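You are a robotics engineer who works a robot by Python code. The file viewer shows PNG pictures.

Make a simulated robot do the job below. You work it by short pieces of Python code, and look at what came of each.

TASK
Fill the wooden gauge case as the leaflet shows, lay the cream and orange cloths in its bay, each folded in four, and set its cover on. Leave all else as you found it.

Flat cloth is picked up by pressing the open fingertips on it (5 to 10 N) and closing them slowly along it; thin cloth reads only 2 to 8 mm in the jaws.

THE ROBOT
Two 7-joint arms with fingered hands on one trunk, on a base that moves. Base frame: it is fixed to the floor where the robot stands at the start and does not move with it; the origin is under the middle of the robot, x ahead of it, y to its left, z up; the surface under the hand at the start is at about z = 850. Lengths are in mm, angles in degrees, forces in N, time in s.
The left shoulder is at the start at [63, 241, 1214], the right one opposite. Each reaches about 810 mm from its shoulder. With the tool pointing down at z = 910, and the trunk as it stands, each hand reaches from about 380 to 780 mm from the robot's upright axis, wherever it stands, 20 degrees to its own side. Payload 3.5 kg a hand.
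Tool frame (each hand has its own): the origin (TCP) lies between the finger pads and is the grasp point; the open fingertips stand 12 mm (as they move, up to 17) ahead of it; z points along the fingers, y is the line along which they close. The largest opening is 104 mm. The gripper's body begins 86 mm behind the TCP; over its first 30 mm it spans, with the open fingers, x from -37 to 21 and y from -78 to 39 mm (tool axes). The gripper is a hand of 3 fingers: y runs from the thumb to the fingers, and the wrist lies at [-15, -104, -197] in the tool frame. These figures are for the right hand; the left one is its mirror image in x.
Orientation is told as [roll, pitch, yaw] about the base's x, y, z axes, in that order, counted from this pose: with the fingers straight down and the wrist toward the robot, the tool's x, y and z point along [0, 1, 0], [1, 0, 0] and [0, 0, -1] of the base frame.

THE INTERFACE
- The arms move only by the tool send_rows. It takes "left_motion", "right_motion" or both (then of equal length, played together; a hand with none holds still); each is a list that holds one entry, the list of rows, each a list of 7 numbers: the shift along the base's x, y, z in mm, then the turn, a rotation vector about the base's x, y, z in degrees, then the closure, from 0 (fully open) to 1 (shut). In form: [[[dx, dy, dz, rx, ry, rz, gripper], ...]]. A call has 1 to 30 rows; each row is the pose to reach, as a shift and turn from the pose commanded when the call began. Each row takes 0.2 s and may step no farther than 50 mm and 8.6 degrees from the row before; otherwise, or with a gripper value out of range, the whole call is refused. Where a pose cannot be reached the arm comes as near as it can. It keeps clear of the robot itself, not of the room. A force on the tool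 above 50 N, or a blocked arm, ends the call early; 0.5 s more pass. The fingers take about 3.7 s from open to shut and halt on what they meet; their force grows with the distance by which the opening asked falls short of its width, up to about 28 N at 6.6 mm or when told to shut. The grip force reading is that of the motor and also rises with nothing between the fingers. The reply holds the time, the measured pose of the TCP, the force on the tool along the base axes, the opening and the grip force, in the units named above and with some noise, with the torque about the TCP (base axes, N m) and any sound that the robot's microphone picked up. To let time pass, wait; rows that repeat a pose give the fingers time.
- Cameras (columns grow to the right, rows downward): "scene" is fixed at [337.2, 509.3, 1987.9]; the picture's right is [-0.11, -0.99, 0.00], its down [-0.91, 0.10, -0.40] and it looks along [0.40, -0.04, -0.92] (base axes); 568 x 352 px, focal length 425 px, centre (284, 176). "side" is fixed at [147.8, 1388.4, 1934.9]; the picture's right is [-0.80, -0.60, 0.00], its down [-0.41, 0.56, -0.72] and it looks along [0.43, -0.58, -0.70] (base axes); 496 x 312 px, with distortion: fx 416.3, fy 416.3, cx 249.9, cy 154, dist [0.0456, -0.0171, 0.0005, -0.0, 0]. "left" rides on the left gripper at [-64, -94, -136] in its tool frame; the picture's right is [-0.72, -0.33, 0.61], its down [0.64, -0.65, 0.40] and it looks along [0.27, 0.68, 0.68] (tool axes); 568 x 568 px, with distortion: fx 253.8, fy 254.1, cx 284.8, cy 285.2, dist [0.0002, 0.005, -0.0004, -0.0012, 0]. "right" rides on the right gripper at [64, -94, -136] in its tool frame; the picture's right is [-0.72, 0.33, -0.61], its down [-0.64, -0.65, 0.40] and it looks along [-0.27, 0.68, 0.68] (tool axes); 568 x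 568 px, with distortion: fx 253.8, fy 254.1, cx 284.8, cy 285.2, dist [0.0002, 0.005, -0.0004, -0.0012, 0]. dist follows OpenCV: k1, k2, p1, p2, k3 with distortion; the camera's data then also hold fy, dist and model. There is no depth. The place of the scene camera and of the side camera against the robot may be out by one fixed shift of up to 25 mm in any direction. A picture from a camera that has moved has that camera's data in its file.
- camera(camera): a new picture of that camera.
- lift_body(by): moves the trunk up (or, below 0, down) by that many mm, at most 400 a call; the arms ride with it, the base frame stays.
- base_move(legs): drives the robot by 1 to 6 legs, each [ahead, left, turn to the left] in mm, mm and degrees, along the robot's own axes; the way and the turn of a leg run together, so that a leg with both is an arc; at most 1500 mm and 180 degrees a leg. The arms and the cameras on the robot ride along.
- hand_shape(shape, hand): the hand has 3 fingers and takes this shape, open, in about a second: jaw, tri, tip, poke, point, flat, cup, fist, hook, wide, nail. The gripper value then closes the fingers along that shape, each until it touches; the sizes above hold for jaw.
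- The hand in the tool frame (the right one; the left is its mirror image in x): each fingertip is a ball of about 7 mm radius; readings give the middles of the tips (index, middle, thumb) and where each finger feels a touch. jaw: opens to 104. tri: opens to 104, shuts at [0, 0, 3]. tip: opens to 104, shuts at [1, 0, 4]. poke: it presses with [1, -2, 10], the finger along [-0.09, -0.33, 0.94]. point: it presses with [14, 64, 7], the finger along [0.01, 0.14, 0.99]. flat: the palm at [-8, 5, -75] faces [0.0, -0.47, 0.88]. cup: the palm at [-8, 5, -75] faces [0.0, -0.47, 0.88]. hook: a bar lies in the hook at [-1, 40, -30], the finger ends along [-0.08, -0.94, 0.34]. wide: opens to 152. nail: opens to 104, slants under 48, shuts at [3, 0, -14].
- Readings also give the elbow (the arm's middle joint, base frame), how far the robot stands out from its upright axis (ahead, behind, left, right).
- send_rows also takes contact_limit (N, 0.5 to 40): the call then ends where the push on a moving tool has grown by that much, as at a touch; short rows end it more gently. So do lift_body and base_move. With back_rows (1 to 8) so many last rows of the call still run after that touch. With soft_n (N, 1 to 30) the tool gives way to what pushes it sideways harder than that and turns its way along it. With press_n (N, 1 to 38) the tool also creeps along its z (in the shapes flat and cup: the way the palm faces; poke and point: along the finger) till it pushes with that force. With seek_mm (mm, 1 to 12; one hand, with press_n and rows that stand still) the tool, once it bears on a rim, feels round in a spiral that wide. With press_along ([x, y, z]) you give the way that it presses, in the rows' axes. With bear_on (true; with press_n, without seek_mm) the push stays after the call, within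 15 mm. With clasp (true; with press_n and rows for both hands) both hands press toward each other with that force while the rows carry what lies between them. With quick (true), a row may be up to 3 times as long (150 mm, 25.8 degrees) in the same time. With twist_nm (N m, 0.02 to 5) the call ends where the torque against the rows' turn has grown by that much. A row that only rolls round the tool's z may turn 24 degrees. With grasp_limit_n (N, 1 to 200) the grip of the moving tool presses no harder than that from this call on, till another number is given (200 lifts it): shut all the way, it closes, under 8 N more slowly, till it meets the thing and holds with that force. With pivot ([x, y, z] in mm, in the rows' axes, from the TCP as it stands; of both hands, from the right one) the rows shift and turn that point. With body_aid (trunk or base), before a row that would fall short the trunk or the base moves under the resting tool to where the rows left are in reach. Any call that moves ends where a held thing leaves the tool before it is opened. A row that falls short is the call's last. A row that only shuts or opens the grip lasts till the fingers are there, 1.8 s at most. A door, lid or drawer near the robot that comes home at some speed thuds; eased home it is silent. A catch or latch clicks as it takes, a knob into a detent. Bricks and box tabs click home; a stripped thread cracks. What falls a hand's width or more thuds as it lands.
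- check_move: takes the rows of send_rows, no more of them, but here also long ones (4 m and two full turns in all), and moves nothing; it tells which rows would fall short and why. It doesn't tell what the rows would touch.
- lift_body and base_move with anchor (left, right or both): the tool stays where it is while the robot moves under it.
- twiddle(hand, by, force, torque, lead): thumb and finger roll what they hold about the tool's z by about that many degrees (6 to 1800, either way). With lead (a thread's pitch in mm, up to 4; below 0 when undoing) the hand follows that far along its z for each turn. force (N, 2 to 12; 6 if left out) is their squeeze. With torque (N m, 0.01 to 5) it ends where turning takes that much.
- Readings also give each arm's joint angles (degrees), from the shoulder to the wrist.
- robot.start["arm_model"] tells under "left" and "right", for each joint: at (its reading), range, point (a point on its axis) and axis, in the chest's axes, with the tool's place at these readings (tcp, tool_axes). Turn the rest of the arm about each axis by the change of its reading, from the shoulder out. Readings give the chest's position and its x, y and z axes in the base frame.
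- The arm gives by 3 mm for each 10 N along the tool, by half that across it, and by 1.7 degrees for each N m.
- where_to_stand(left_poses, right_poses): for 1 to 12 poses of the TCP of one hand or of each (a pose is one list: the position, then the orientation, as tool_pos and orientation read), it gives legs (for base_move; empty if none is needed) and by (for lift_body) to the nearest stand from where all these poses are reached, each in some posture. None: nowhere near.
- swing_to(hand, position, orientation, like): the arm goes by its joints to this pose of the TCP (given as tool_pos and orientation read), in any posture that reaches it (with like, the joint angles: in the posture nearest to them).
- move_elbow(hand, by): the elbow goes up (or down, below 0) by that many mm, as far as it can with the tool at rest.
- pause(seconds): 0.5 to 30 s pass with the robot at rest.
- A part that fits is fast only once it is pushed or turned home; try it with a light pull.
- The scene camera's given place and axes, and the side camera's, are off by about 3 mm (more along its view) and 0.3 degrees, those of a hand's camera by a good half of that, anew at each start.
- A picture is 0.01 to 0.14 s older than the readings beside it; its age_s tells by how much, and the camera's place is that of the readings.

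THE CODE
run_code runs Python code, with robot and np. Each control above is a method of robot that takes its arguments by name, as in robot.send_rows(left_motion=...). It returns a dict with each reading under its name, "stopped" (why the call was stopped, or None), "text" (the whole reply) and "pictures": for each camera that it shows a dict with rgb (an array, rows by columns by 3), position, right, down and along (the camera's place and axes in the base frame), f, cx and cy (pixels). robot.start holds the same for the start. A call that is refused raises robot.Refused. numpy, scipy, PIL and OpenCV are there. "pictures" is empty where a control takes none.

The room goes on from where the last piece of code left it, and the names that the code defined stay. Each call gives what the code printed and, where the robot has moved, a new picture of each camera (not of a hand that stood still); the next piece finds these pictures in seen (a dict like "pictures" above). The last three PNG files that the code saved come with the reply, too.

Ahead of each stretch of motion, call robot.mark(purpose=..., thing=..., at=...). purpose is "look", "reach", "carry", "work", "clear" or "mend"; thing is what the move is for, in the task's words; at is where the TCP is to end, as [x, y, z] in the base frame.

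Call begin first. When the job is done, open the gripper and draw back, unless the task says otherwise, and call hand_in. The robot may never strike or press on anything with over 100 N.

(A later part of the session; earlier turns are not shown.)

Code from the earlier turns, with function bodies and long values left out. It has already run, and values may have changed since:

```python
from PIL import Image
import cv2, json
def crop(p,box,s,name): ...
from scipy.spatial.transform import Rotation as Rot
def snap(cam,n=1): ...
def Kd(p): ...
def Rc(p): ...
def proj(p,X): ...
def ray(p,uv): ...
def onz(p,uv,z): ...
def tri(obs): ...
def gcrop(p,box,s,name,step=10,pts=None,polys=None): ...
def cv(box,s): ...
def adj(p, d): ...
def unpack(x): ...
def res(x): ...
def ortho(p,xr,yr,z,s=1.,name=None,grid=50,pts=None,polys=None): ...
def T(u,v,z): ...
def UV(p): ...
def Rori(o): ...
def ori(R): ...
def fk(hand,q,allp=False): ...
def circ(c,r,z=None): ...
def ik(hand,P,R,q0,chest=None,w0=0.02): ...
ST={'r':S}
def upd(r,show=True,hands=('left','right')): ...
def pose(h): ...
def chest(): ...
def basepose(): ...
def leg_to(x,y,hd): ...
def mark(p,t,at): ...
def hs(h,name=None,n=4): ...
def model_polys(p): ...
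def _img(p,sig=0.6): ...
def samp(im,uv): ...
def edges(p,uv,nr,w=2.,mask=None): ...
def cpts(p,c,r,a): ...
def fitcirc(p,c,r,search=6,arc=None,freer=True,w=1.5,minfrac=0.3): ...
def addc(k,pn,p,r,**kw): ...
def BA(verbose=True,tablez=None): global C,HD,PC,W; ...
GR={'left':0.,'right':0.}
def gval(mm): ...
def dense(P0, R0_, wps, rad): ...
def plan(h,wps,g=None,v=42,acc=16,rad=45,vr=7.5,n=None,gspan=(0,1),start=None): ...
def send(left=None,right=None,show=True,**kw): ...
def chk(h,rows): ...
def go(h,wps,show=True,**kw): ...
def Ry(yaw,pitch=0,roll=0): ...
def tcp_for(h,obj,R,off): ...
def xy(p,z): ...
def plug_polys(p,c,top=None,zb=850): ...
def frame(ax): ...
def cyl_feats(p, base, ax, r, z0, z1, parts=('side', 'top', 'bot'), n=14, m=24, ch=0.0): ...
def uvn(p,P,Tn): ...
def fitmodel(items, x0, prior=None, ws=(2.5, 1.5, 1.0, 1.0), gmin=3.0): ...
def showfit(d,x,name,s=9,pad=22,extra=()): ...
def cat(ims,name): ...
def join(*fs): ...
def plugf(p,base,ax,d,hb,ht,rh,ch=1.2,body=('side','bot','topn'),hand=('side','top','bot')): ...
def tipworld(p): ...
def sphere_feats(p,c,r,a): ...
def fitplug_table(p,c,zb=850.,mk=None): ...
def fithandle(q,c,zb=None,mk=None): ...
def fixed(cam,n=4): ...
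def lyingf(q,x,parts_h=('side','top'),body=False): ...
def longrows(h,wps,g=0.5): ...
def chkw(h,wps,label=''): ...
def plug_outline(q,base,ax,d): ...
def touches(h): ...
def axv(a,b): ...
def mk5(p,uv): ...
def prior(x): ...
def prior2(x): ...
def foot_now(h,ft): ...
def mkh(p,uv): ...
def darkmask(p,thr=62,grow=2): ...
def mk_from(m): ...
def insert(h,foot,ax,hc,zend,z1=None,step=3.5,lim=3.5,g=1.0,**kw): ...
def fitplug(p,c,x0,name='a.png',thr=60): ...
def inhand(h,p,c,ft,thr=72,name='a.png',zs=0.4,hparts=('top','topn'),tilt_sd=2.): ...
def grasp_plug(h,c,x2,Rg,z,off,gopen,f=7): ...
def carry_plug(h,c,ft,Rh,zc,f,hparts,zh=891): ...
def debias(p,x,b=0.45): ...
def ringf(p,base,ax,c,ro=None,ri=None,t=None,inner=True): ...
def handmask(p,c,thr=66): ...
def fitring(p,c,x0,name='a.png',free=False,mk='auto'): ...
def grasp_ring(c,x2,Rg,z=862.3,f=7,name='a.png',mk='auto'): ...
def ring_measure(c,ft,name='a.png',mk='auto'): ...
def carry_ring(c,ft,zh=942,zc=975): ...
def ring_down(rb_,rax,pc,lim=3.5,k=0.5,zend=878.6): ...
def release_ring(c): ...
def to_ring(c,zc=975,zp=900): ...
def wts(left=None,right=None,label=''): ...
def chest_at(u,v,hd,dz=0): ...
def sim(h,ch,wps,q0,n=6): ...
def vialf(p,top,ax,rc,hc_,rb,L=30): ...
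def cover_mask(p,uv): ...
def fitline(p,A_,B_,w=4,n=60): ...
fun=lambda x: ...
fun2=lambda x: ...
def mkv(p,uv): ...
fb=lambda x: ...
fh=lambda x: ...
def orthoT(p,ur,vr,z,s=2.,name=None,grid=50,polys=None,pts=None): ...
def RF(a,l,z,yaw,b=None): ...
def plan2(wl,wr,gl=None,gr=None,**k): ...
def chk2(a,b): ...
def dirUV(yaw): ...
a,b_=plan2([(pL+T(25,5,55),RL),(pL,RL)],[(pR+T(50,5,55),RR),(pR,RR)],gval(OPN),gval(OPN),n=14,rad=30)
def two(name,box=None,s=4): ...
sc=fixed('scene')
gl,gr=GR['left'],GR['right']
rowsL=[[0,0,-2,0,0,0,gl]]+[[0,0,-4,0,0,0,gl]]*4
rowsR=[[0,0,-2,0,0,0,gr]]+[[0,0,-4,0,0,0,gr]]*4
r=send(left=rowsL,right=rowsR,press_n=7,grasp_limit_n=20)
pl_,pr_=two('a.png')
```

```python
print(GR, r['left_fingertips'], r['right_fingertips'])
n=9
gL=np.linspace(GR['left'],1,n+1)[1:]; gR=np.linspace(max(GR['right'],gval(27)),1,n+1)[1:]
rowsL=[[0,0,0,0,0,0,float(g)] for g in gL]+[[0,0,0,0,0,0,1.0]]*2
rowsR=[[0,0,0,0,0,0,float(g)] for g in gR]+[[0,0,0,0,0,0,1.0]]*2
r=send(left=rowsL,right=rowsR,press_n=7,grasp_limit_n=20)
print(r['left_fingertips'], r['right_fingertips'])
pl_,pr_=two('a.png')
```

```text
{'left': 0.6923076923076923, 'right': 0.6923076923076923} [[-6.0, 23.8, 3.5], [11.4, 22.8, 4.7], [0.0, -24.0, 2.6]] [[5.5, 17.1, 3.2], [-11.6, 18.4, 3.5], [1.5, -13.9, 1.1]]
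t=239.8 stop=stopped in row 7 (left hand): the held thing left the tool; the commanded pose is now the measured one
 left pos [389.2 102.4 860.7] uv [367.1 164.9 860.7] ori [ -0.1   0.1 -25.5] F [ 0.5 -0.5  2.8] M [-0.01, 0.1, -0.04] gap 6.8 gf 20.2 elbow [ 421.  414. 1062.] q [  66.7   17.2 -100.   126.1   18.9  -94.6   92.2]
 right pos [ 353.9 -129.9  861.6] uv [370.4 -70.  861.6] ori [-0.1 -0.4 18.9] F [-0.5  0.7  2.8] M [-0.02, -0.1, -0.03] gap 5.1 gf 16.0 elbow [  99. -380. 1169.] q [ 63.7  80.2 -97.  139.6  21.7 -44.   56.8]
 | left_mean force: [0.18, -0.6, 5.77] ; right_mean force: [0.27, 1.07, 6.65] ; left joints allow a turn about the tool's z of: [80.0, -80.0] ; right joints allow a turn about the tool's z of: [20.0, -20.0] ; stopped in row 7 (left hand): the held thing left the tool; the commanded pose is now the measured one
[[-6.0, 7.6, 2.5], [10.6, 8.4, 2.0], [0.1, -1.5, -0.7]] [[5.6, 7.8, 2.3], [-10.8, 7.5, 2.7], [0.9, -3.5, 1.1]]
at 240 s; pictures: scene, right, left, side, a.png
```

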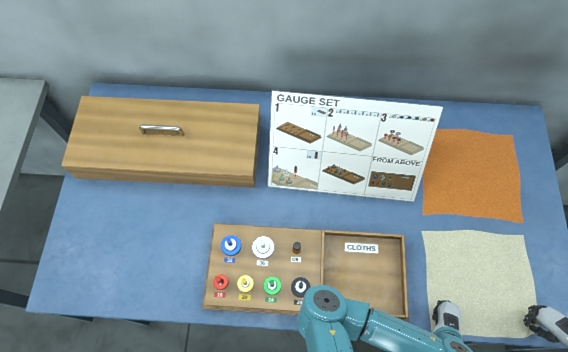

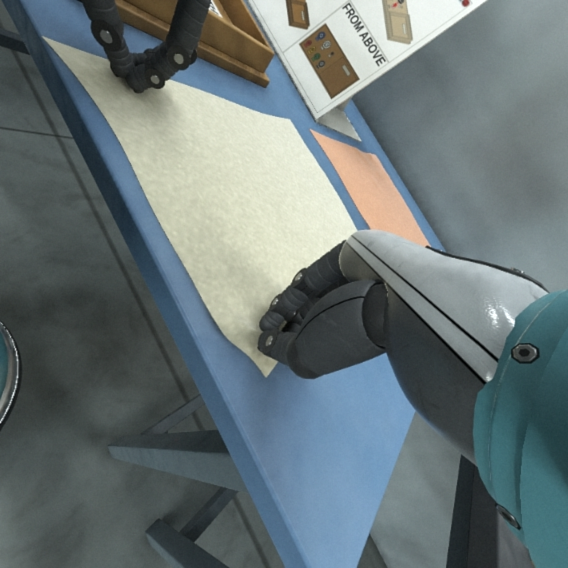

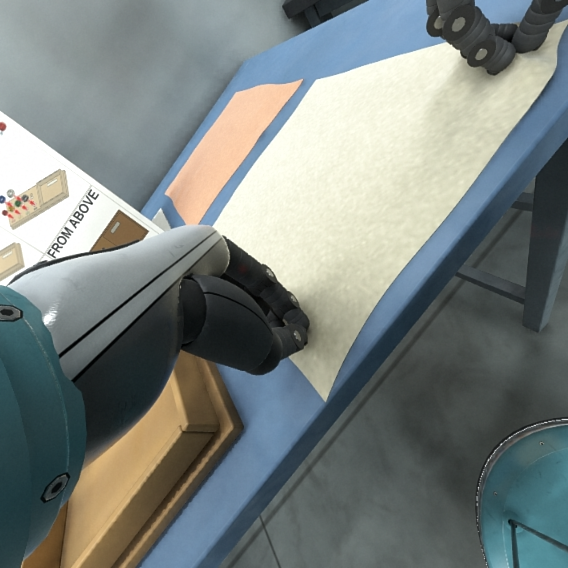

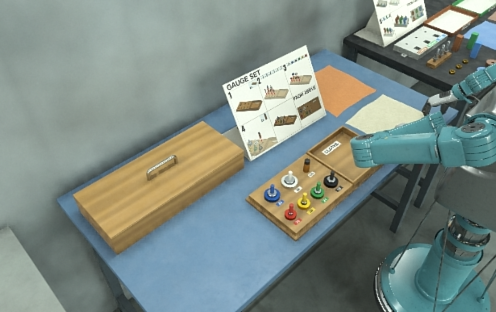

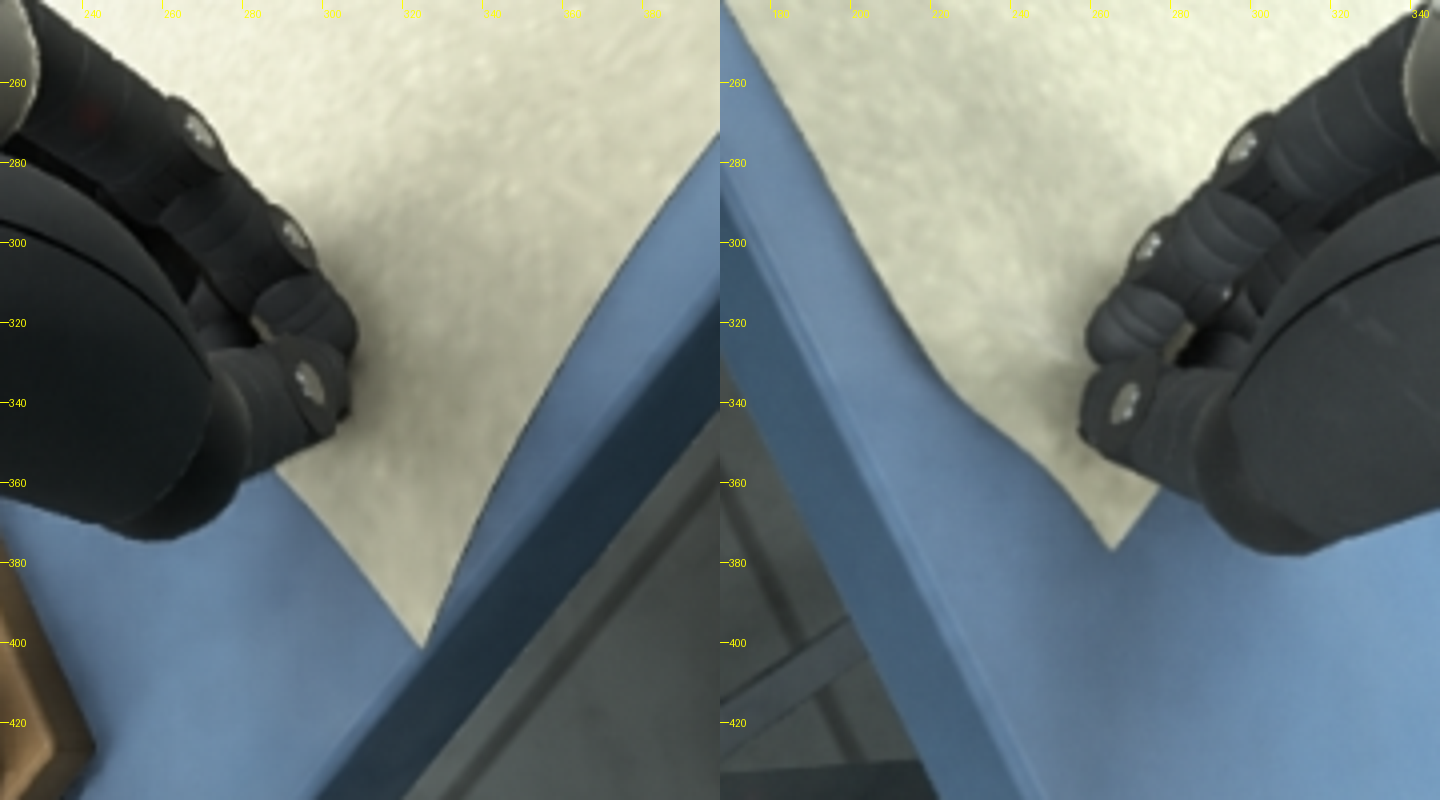

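```python
print(r['text'])
pl_=hs('left'); pr_=hs('right')
cat([gcrop(pr_,(70,0,230,130),5,None,20),gcrop(pl_,(408,0,568,130),5,None,20)],'a.png')
def bright(p):
    q=dict(p); q['rgb']=(255*(np.clip(p['rgb']/255.,0,1)**0.5)).astype(np.uint8); return q
cat([gcrop(bright(pl_),(260,290,330,370),10,None,20),gcrop(bright(pr_),(240,290,310,370),10,None,20)],'b.png')
sc=fixed('scene')
orthoT(sc,(300,700),(-200,300),850,2,'c.png')
```

```text
clock: 239.8
left_tool_pos: [389.2, 102.4, 860.7]
left_orientation: [-0.1, 0.1, -25.5]
left_ft_force: [0.5, -0.5, 2.8]
left_mean force: [0.18, -0.6, 5.77]
left_moment: [-0.01, 0.1, -0.04]
left_finger_gap: 6.8
left_grasp_force: 20.2
left_shape: jaw
left_fingertips: [[-6.0, 7.6, 2.5], [10.6, 8.4, 2.0], [0.1, -1.5, -0.7]]
left_joint angles: [66.7, 17.2, -100.0, 126.1, 18.9, -94.6, 92.2]
left_elbow: [421.0, 414.0, 1062.0]
right_tool_pos: [353.9, -129.9, 861.6]
right_orientation: [-0.1, -0.4, 18.9]
right_ft_force: [-0.5, 0.7, 2.8]
right_mean force: [0.27, 1.07, 6.65]
right_moment: [-0.02, -0.1, -0.03]
right_finger_gap: 5.1
right_grasp_force: 16.0
right_shape: jaw
right_fingertips: [[5.6, 7.8, 2.3], [-10.8, 7.5, 2.7], [0.9, -3.5, 1.1]]
right_joint angles: [63.7, 80.2, -97.0, 139.6, 21.7, -44.0, 56.8]
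right_elbow: [99.0, -380.0, 1169.0]
left joints allow a turn about the tool's z of: [80.0, -80.0]
right joints allow a turn about the tool's z of: [20.0, -20.0]
trunk travel left (down, up): [-311.0, 443.0]
robot x, y, heading: [59.5, 164.6, -9.2]
stands out: [390.0, 240.0, 370.0, 600.0]
chest position: [101.5, 159.8, 1217.4]
chest axes: [[0.98, -0.16, -0.1182], [0.1611, 0.9869, -0.0001], [0.1167, -0.019, 0.993]]
stopped in row 7 (left hand): the held thing left the tool; the commanded pose is now the measured one
at 240 s; pictures: a.png, b.png, c.png
```

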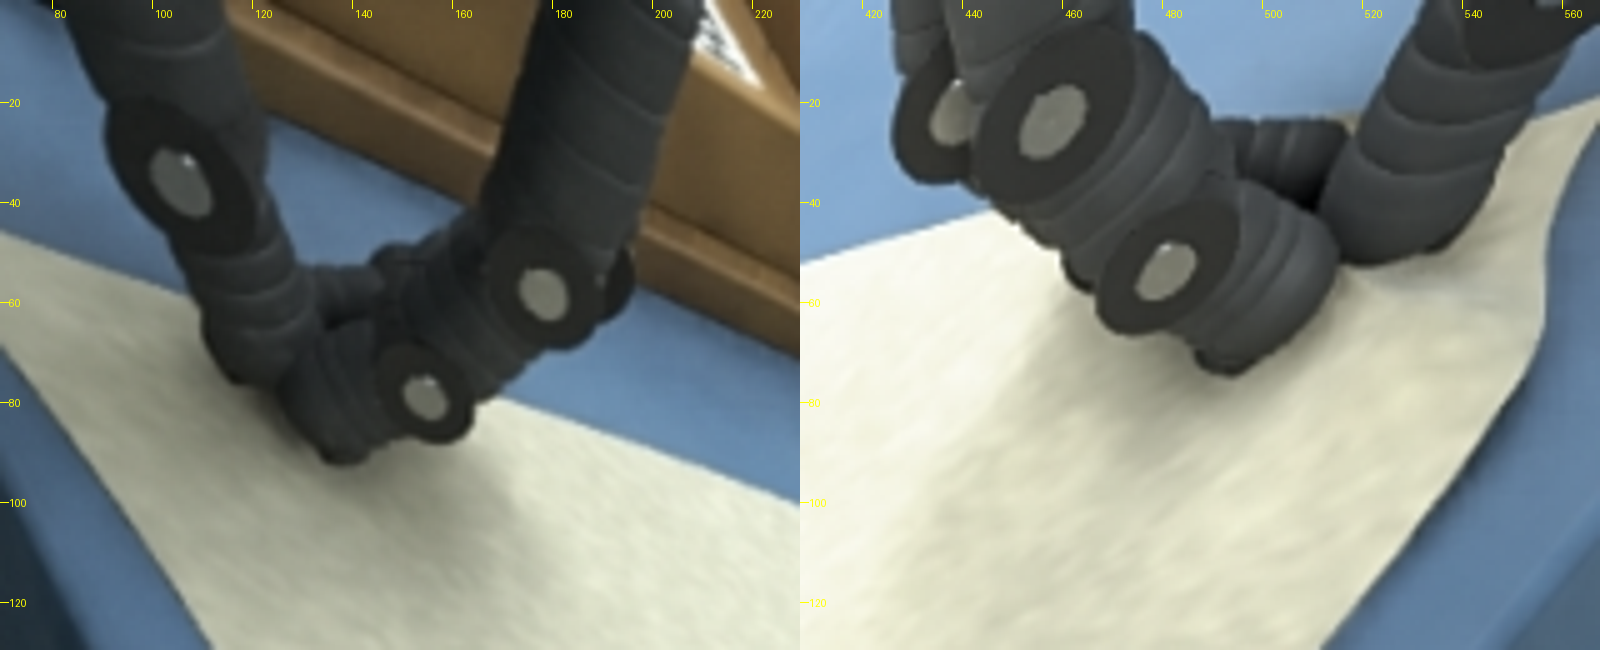

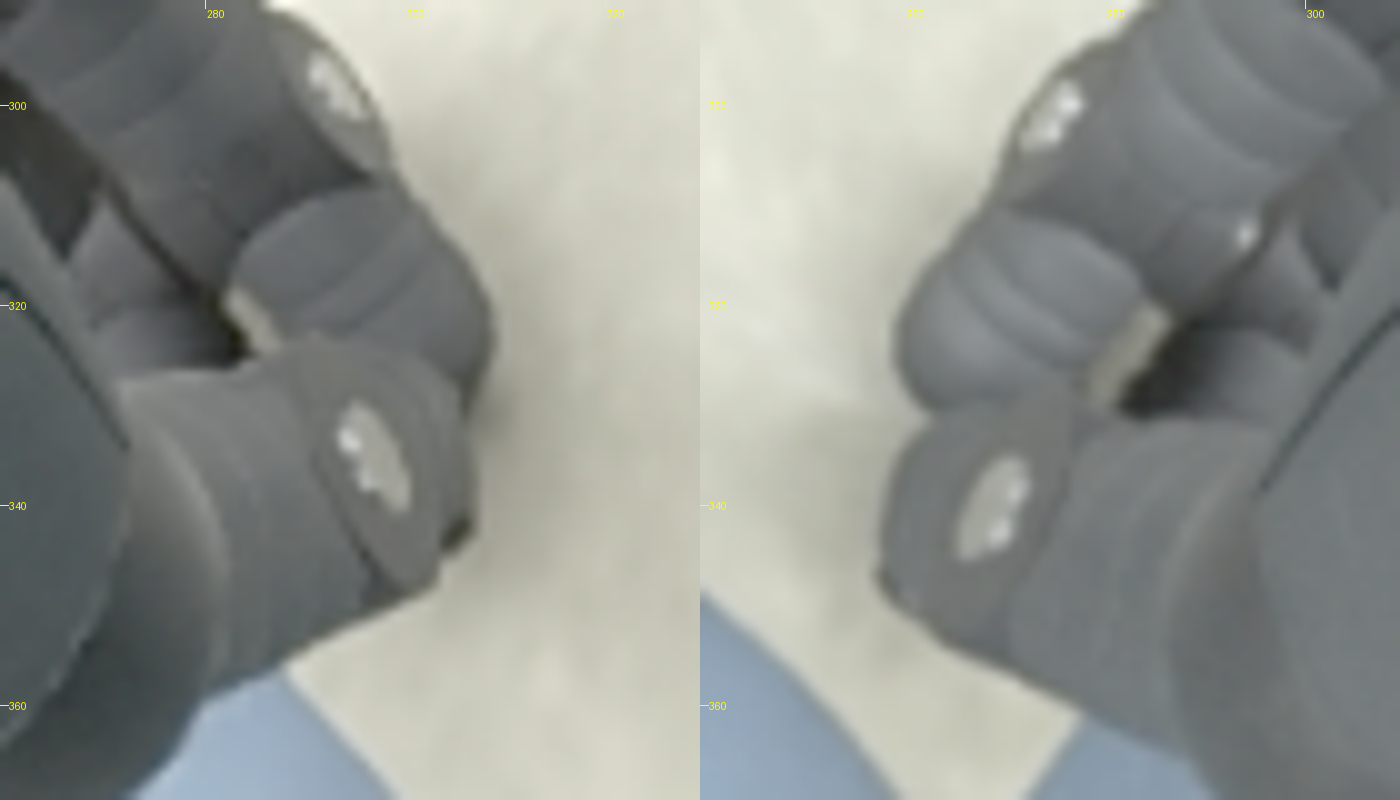

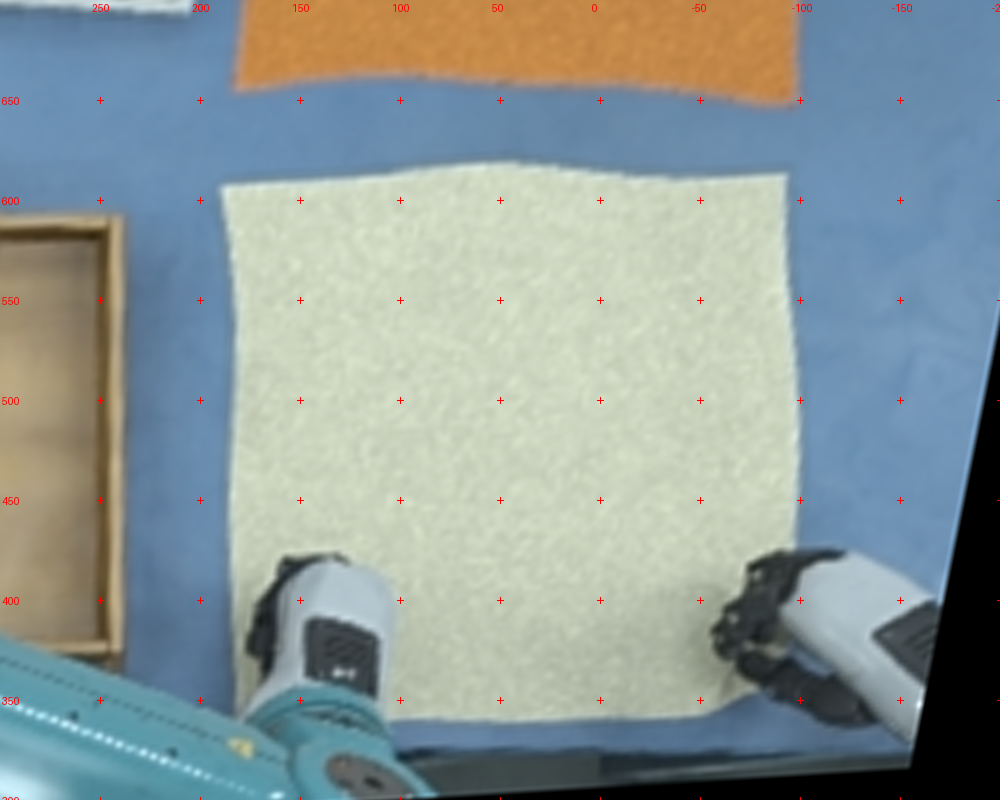

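```python
for px in [(325,402),(289,358),(343,355),(365,320)]:
    print(px,UV(onz(pl_,px,851)))
for px in [(265.5,377),(277,362),(228,340)]:
    print('R',px,UV(onz(pr_,px,851)))
```

```text
(325, 402) [326.2 181.4 851. ]
(289, 358) [366.2 181.9 851. ]
(343, 355) [335.7 153.6 851. ]
(365, 320) [338.7 128.5 851. ]
R (265.5, 377) [356.3 -89.9 851. ]
R (277, 362) [370.8 -86.6 851. ]
R (228, 340) [343.9 -56.  851. ]
at 240 s; pictures: none, as the robot has not moved
```

```python
RL=Ry(-16,-3)
tgt=T(363,164,865.5)
mark('mend','cream cloth, near left corner',T(363,164,862))
P0,R0c=pose('left')
rv=np.degrees((Rot.from_matrix(RL)*Rot.from_matrix(R0c).inv()).as_rotvec())
d=tgt-P0; g=gval(36)
rows=[[0,0,4,*(rv*0.2),0.9],[d[0]*.3,d[1]*.3,6,*(rv*.5),g],[d[0]*.7,d[1]*.7,6,*(rv*.8),g],[d[0],d[1],6,*rv,g],[d[0],d[1],6,*rv,g],[d[0],d[1],5.5,*rv,g],[d[0],d[1],d[2],*rv,g]]
rows=[[float(x) for x in r_] for r_ in rows]
r=send(left=rows)
print(r['left_fingertips'], r['right_fingertips'], r['right_finger_gap'], r['right_grasp_force'])
pl_,pr_=two('a.png')
cat([gcrop(pr_,(70,0,230,130),5,None,20),gcrop(pl_,(408,0,568,130),5,None,20)],'b.png')
```

```text
t=241.5 stop=None
 left pos [385.5 101.8 866.3] uv [363.6 163.7 866.3] ori [  0.   -2.9 -25.5] F [0.7 0.  1.3] M [0.11, 0.17, -0.02] gap 35.7 gf 0.0 elbow [ 419.  412. 1060.] q [  66.4   16.8 -101.4  128.1   15.   -96.8   93.5]
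 | left joints allow a turn about the tool's z of: [90.0, 0.0]
[[-5.7, 25.1, 3.6], [10.9, 25.0, 3.7], [-0.1, -26.3, 3.2]] [[6.4, 6.7, 3.6], [-11.6, 7.4, 4.3], [0.5, -7.0, 2.3]] 2.0 0.2
at 242 s; pictures: scene, left, side, a.png, b.png
```

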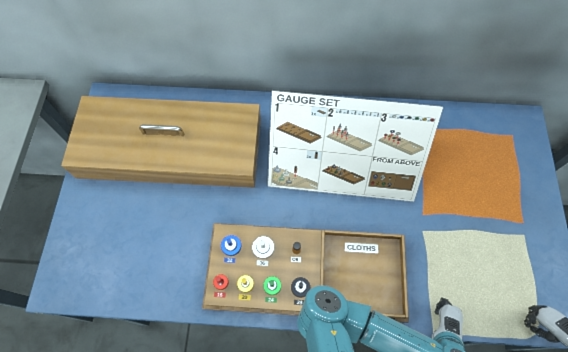

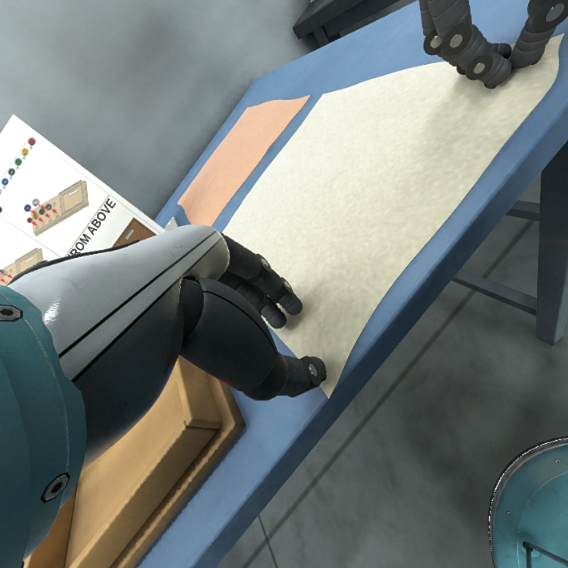

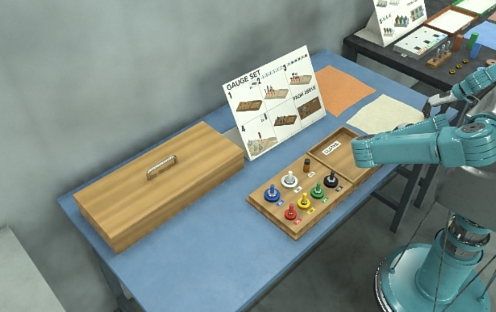

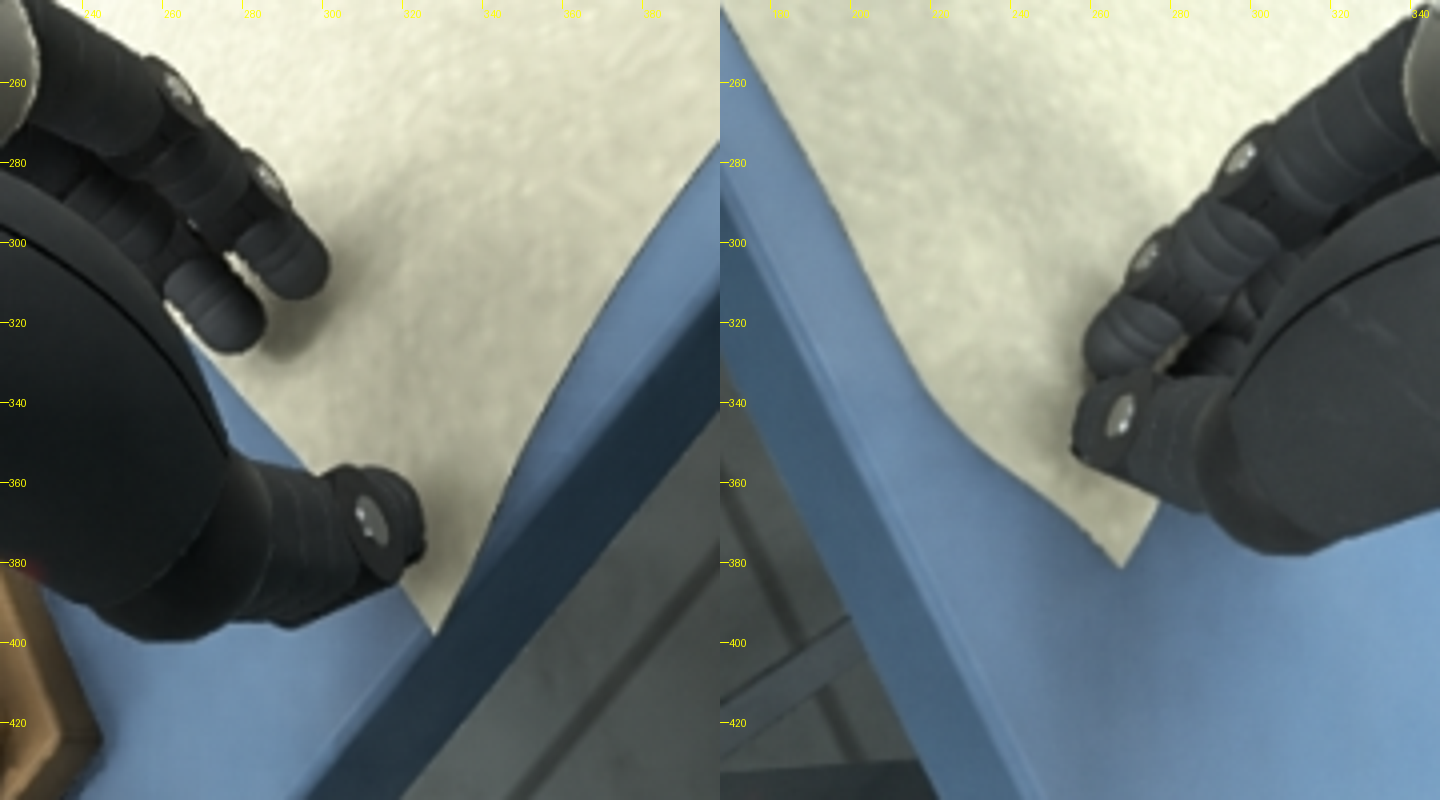

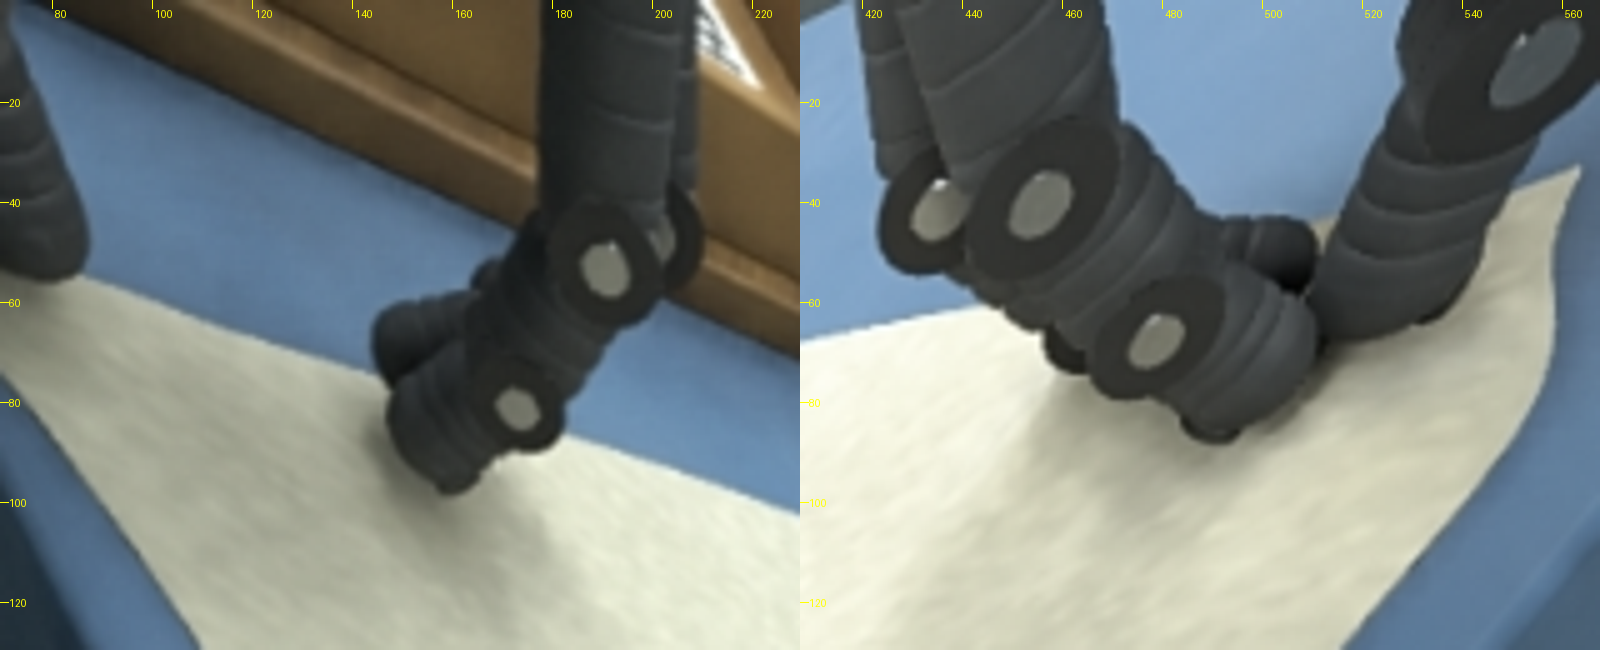

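```python
pl_=hs('left',n=8); pr_=hs('right',n=8)
cat([orthoT(pl_,(310,430),(-110,200),851,4.5,None,grid=25)],'a.png')
cat([orthoT(pr_,(310,430),(-110,200),851,4.5,None,grid=25)],'b.png')
g=cv2.GaussianBlur(pl_['f32'].mean(2),(0,0),2.0)
im=np.clip((g-170)*3.5,0,255).astype(np.uint8)
g2=cv2.GaussianBlur(pr_['f32'].mean(2),(0,0),2.0)
im2=np.clip((g2-170)*3.5,0,255).astype(np.uint8)
cat([Image.fromarray(im).crop((200,0,568,420)).resize((736,840)).convert('RGB'),Image.fromarray(im2).crop((0,0,368,420)).resize((736,840)).convert('RGB')],'c.png')
```

```text
at 242 s; pictures: a.png, b.png, c.png
```

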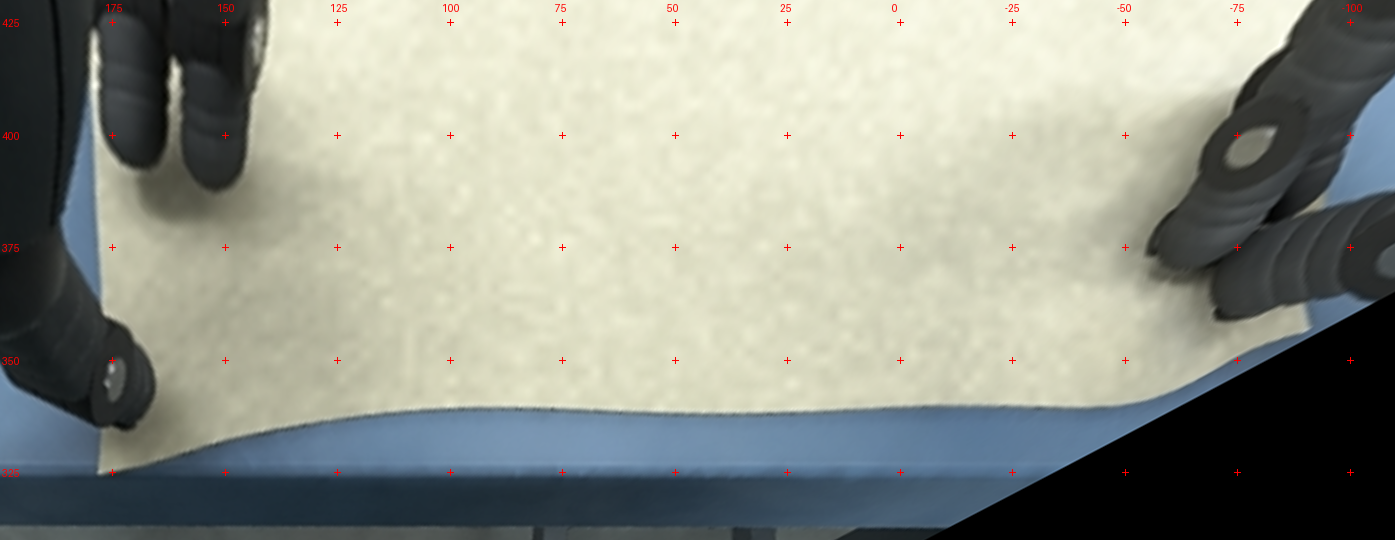

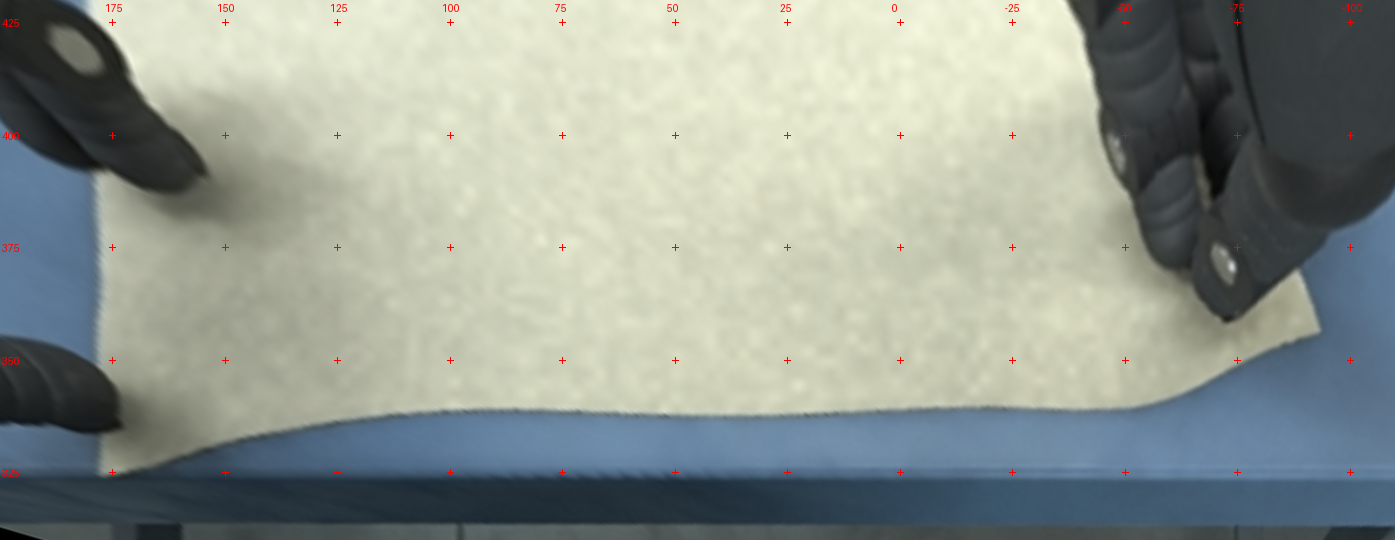

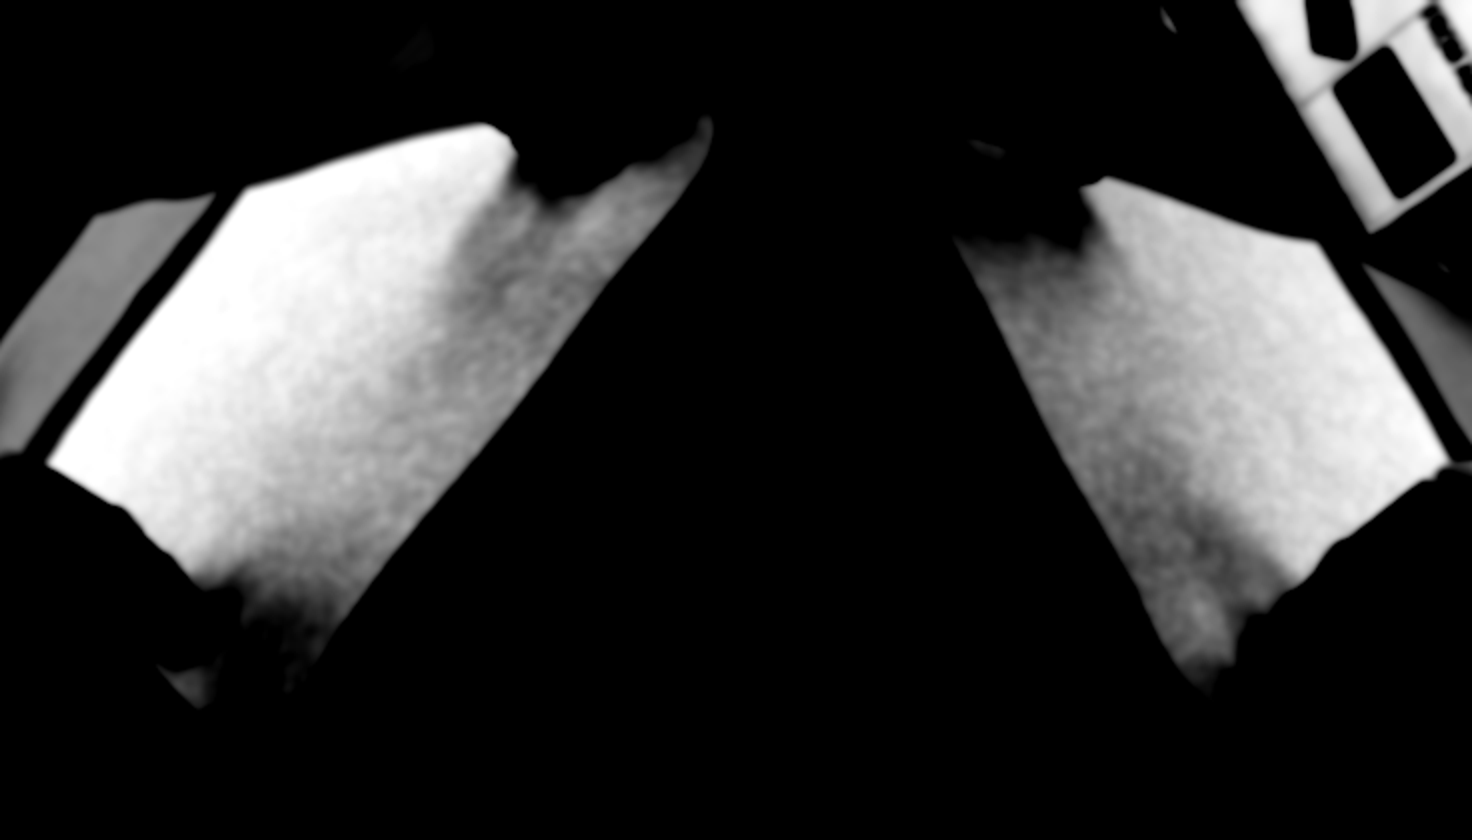

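```python
g=gval(36)
rowsL=[[0,0,-2,0,0,0,g]]+[[0,0,-3,0,0,0,g]]*4
n=10
rowsL+=[[0,0,-3,0,0,0,float(x)] for x in np.linspace(g,1,n+1)[1:]]+[[0,0,-3,0,0,0,1.0]]*2
rowsR=[[0,0,0,0,0,0,1.0]]*len(rowsL)
r=send(left=rowsL,right=rowsR,press_n=8,grasp_limit_n=20)
print(r['left_fingertips'], r['right_fingertips'])
pl_,pr_=two('a.png')
cat([gcrop(pr_,(70,0,230,130),5,None,20),gcrop(pl_,(408,0,568,130),5,None,20)],'b.png')
```

```text
t=246.2 stop=None
 left pos [385.8 101.1 861.4] uv [364.  163.1 861.4] ori [ -0.3  -3.2 -25.6] F [-0.3 -1.2  8.1] M [-0.05, 0.02, -0.01] gap 5.1 gf 19.7 elbow [ 417.  414. 1057.] q [  65.7   17.  -101.8  127.4   13.7  -95.9   93.5]
 right pos [ 354.  -129.5  861. ] uv [370.5 -69.6 861. ] ori [-0.2 -0.6 18.9] F [-0.8  0.5  9.5] M [0.0, -0.06, 0.0] gap 0.3 gf 20.1 elbow [ 100. -380. 1168.] q [ 63.4  80.1 -96.9 139.4  21.3 -43.8  57. ]
 | left_mean force: [-0.09, 0.57, 7.44] ; right_mean force: [-0.85, 0.65, 8.0] ; left joints allow a turn about the tool's z of: [90.0, 0.0] ; right joints allow a turn about the tool's z of: [30.0, -20.0]
[[-5.2, 8.4, 4.2], [10.9, 7.4, 2.5], [-0.9, -5.3, 1.1]] [[8.1, 2.2, 1.9], [-10.9, 5.2, 3.4], [0.2, -0.9, 0.5]]
at 246 s; pictures: scene, left, side, a.png, b.png
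```

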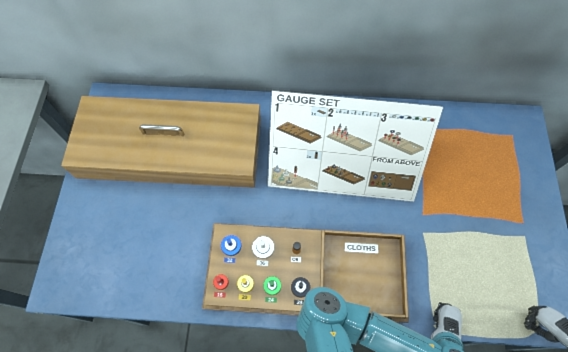

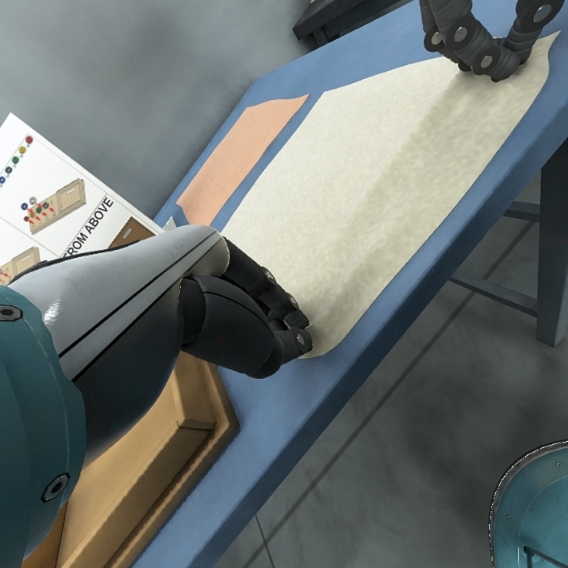

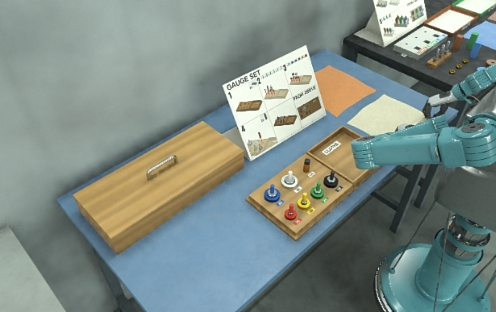

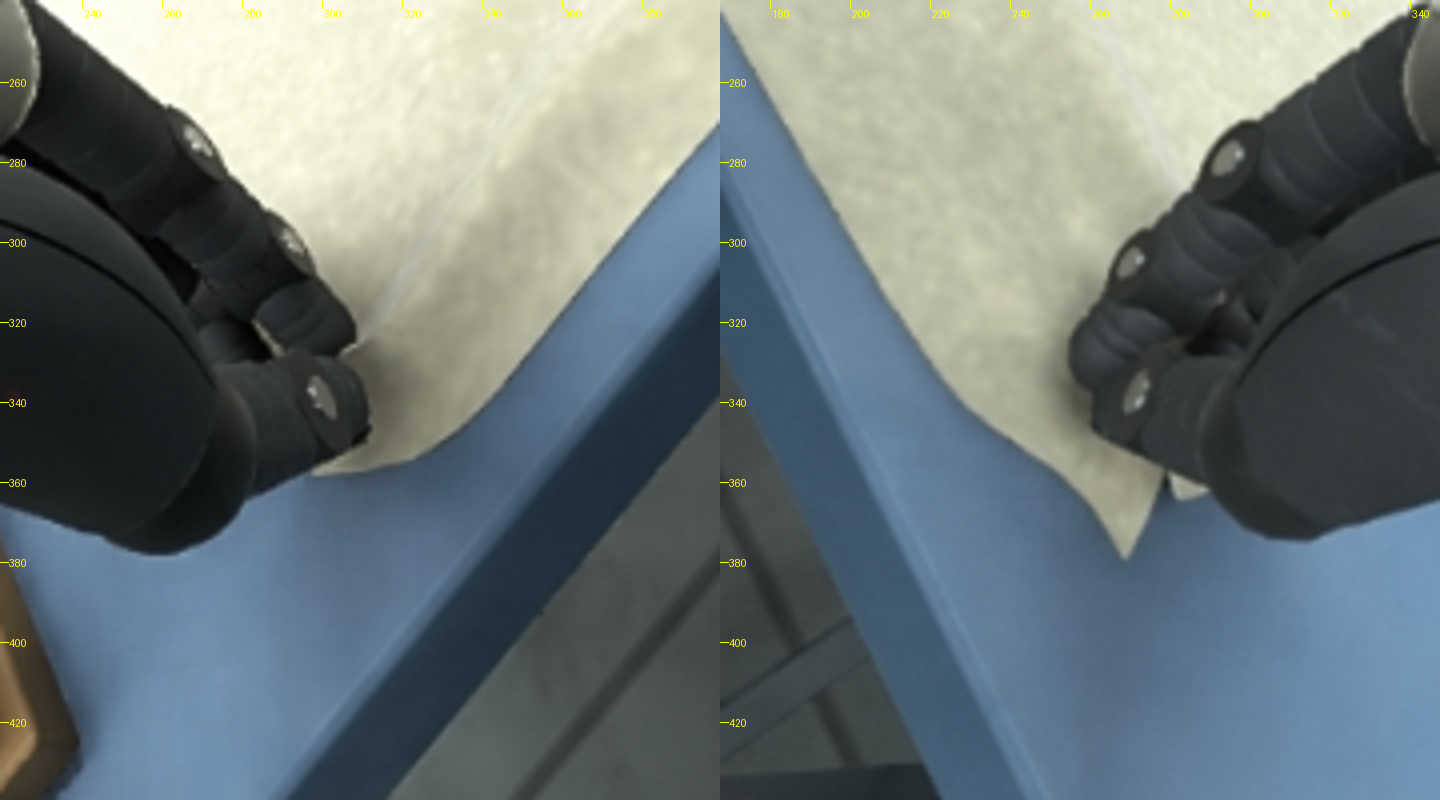

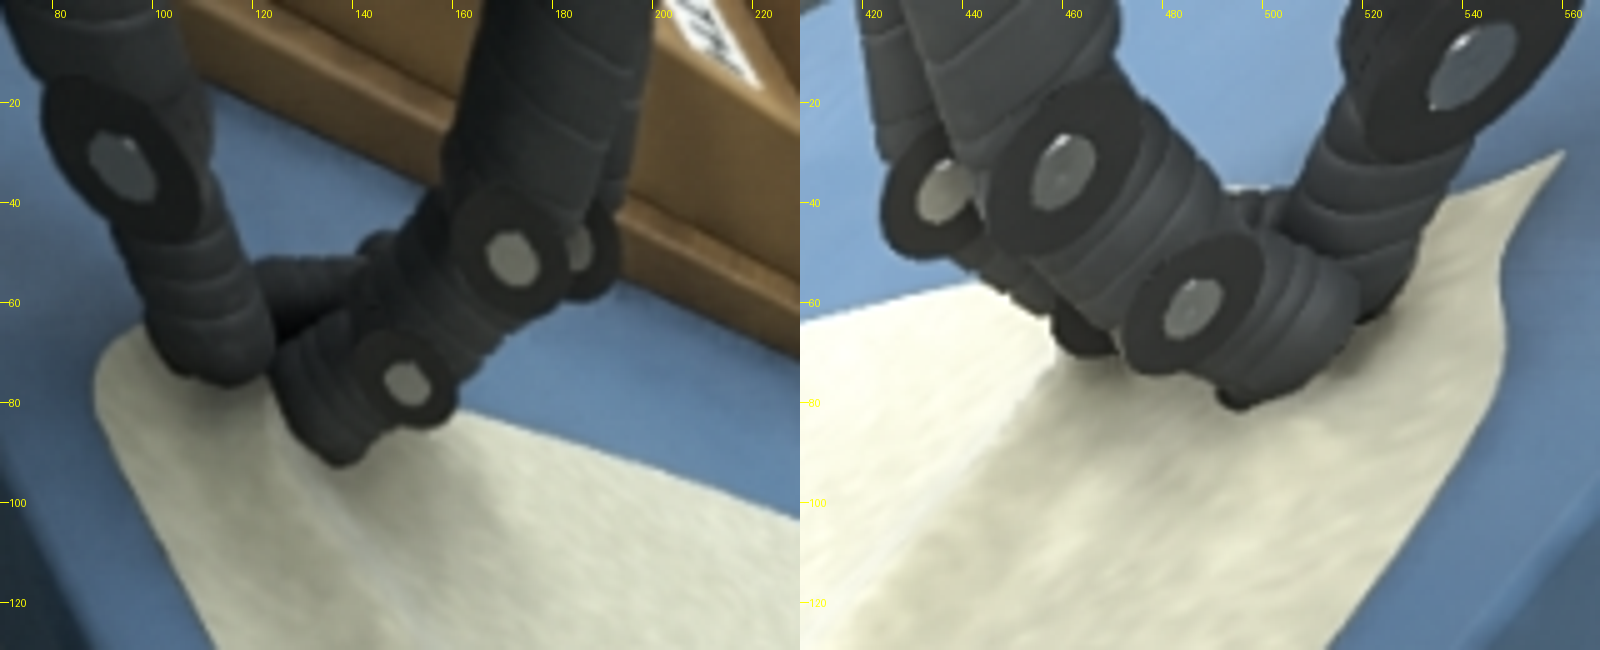

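```python
mark('work','cream cloth, first fold',T(600,163,880))
dl=T(12,0,20)
rows=[[*(dl*f),0,0,0,1.0] for f in (0.2,0.5,0.8,1.0)]
rows=[[float(x) for x in r_] for r_ in rows]
r=send(left=rows,right=rows)
print(r['left_fingertips'], r['right_fingertips'])
pl_,pr_=two('a.png')
cat([gcrop(pr_,(50,0,250,160),4,None,20),gcrop(pl_,(368,0,568,160),4,None,20)],'b.png')
```

```text
t=247.5 stop=None
 left pos [398.  100.  878.1] uv [376.2 164.  878.1] ori [  0.   -2.9 -25.5] F [-0.1  0.3  0.5] M [-0.03, 0.03, 0.0] gap 2.4 gf 20.0 elbow [ 423.  415. 1066.] q [ 67.5  17.4 -98.7 127.8  17.4 -96.3  91.5]
 right pos [ 366.4 -132.5  877.5] uv [383.2 -70.5 877.5] ori [-0.2 -0.4 18.8] F [-0.5  0.6 -0.5] M [-0.06, -0.09, -0.04] gap 0.0 gf 20.4 elbow [ 102. -380. 1173.] q [ 66.6  80.2 -95.  139.5  28.4 -45.1  53.1]
 | left joints allow a turn about the tool's z of: [80.0, -10.0] ; right joints allow a turn about the tool's z of: [20.0, -250.0]
[[-0.2, 7.6, 3.2], [10.8, 4.8, 1.0], [1.0, -4.8, 2.4]] [[8.1, 2.2, 1.9], [-10.9, 5.2, 3.4], [-1.0, -0.9, 1.2]]
at 248 s; pictures: scene, right, left, side, a.png, b.png
```

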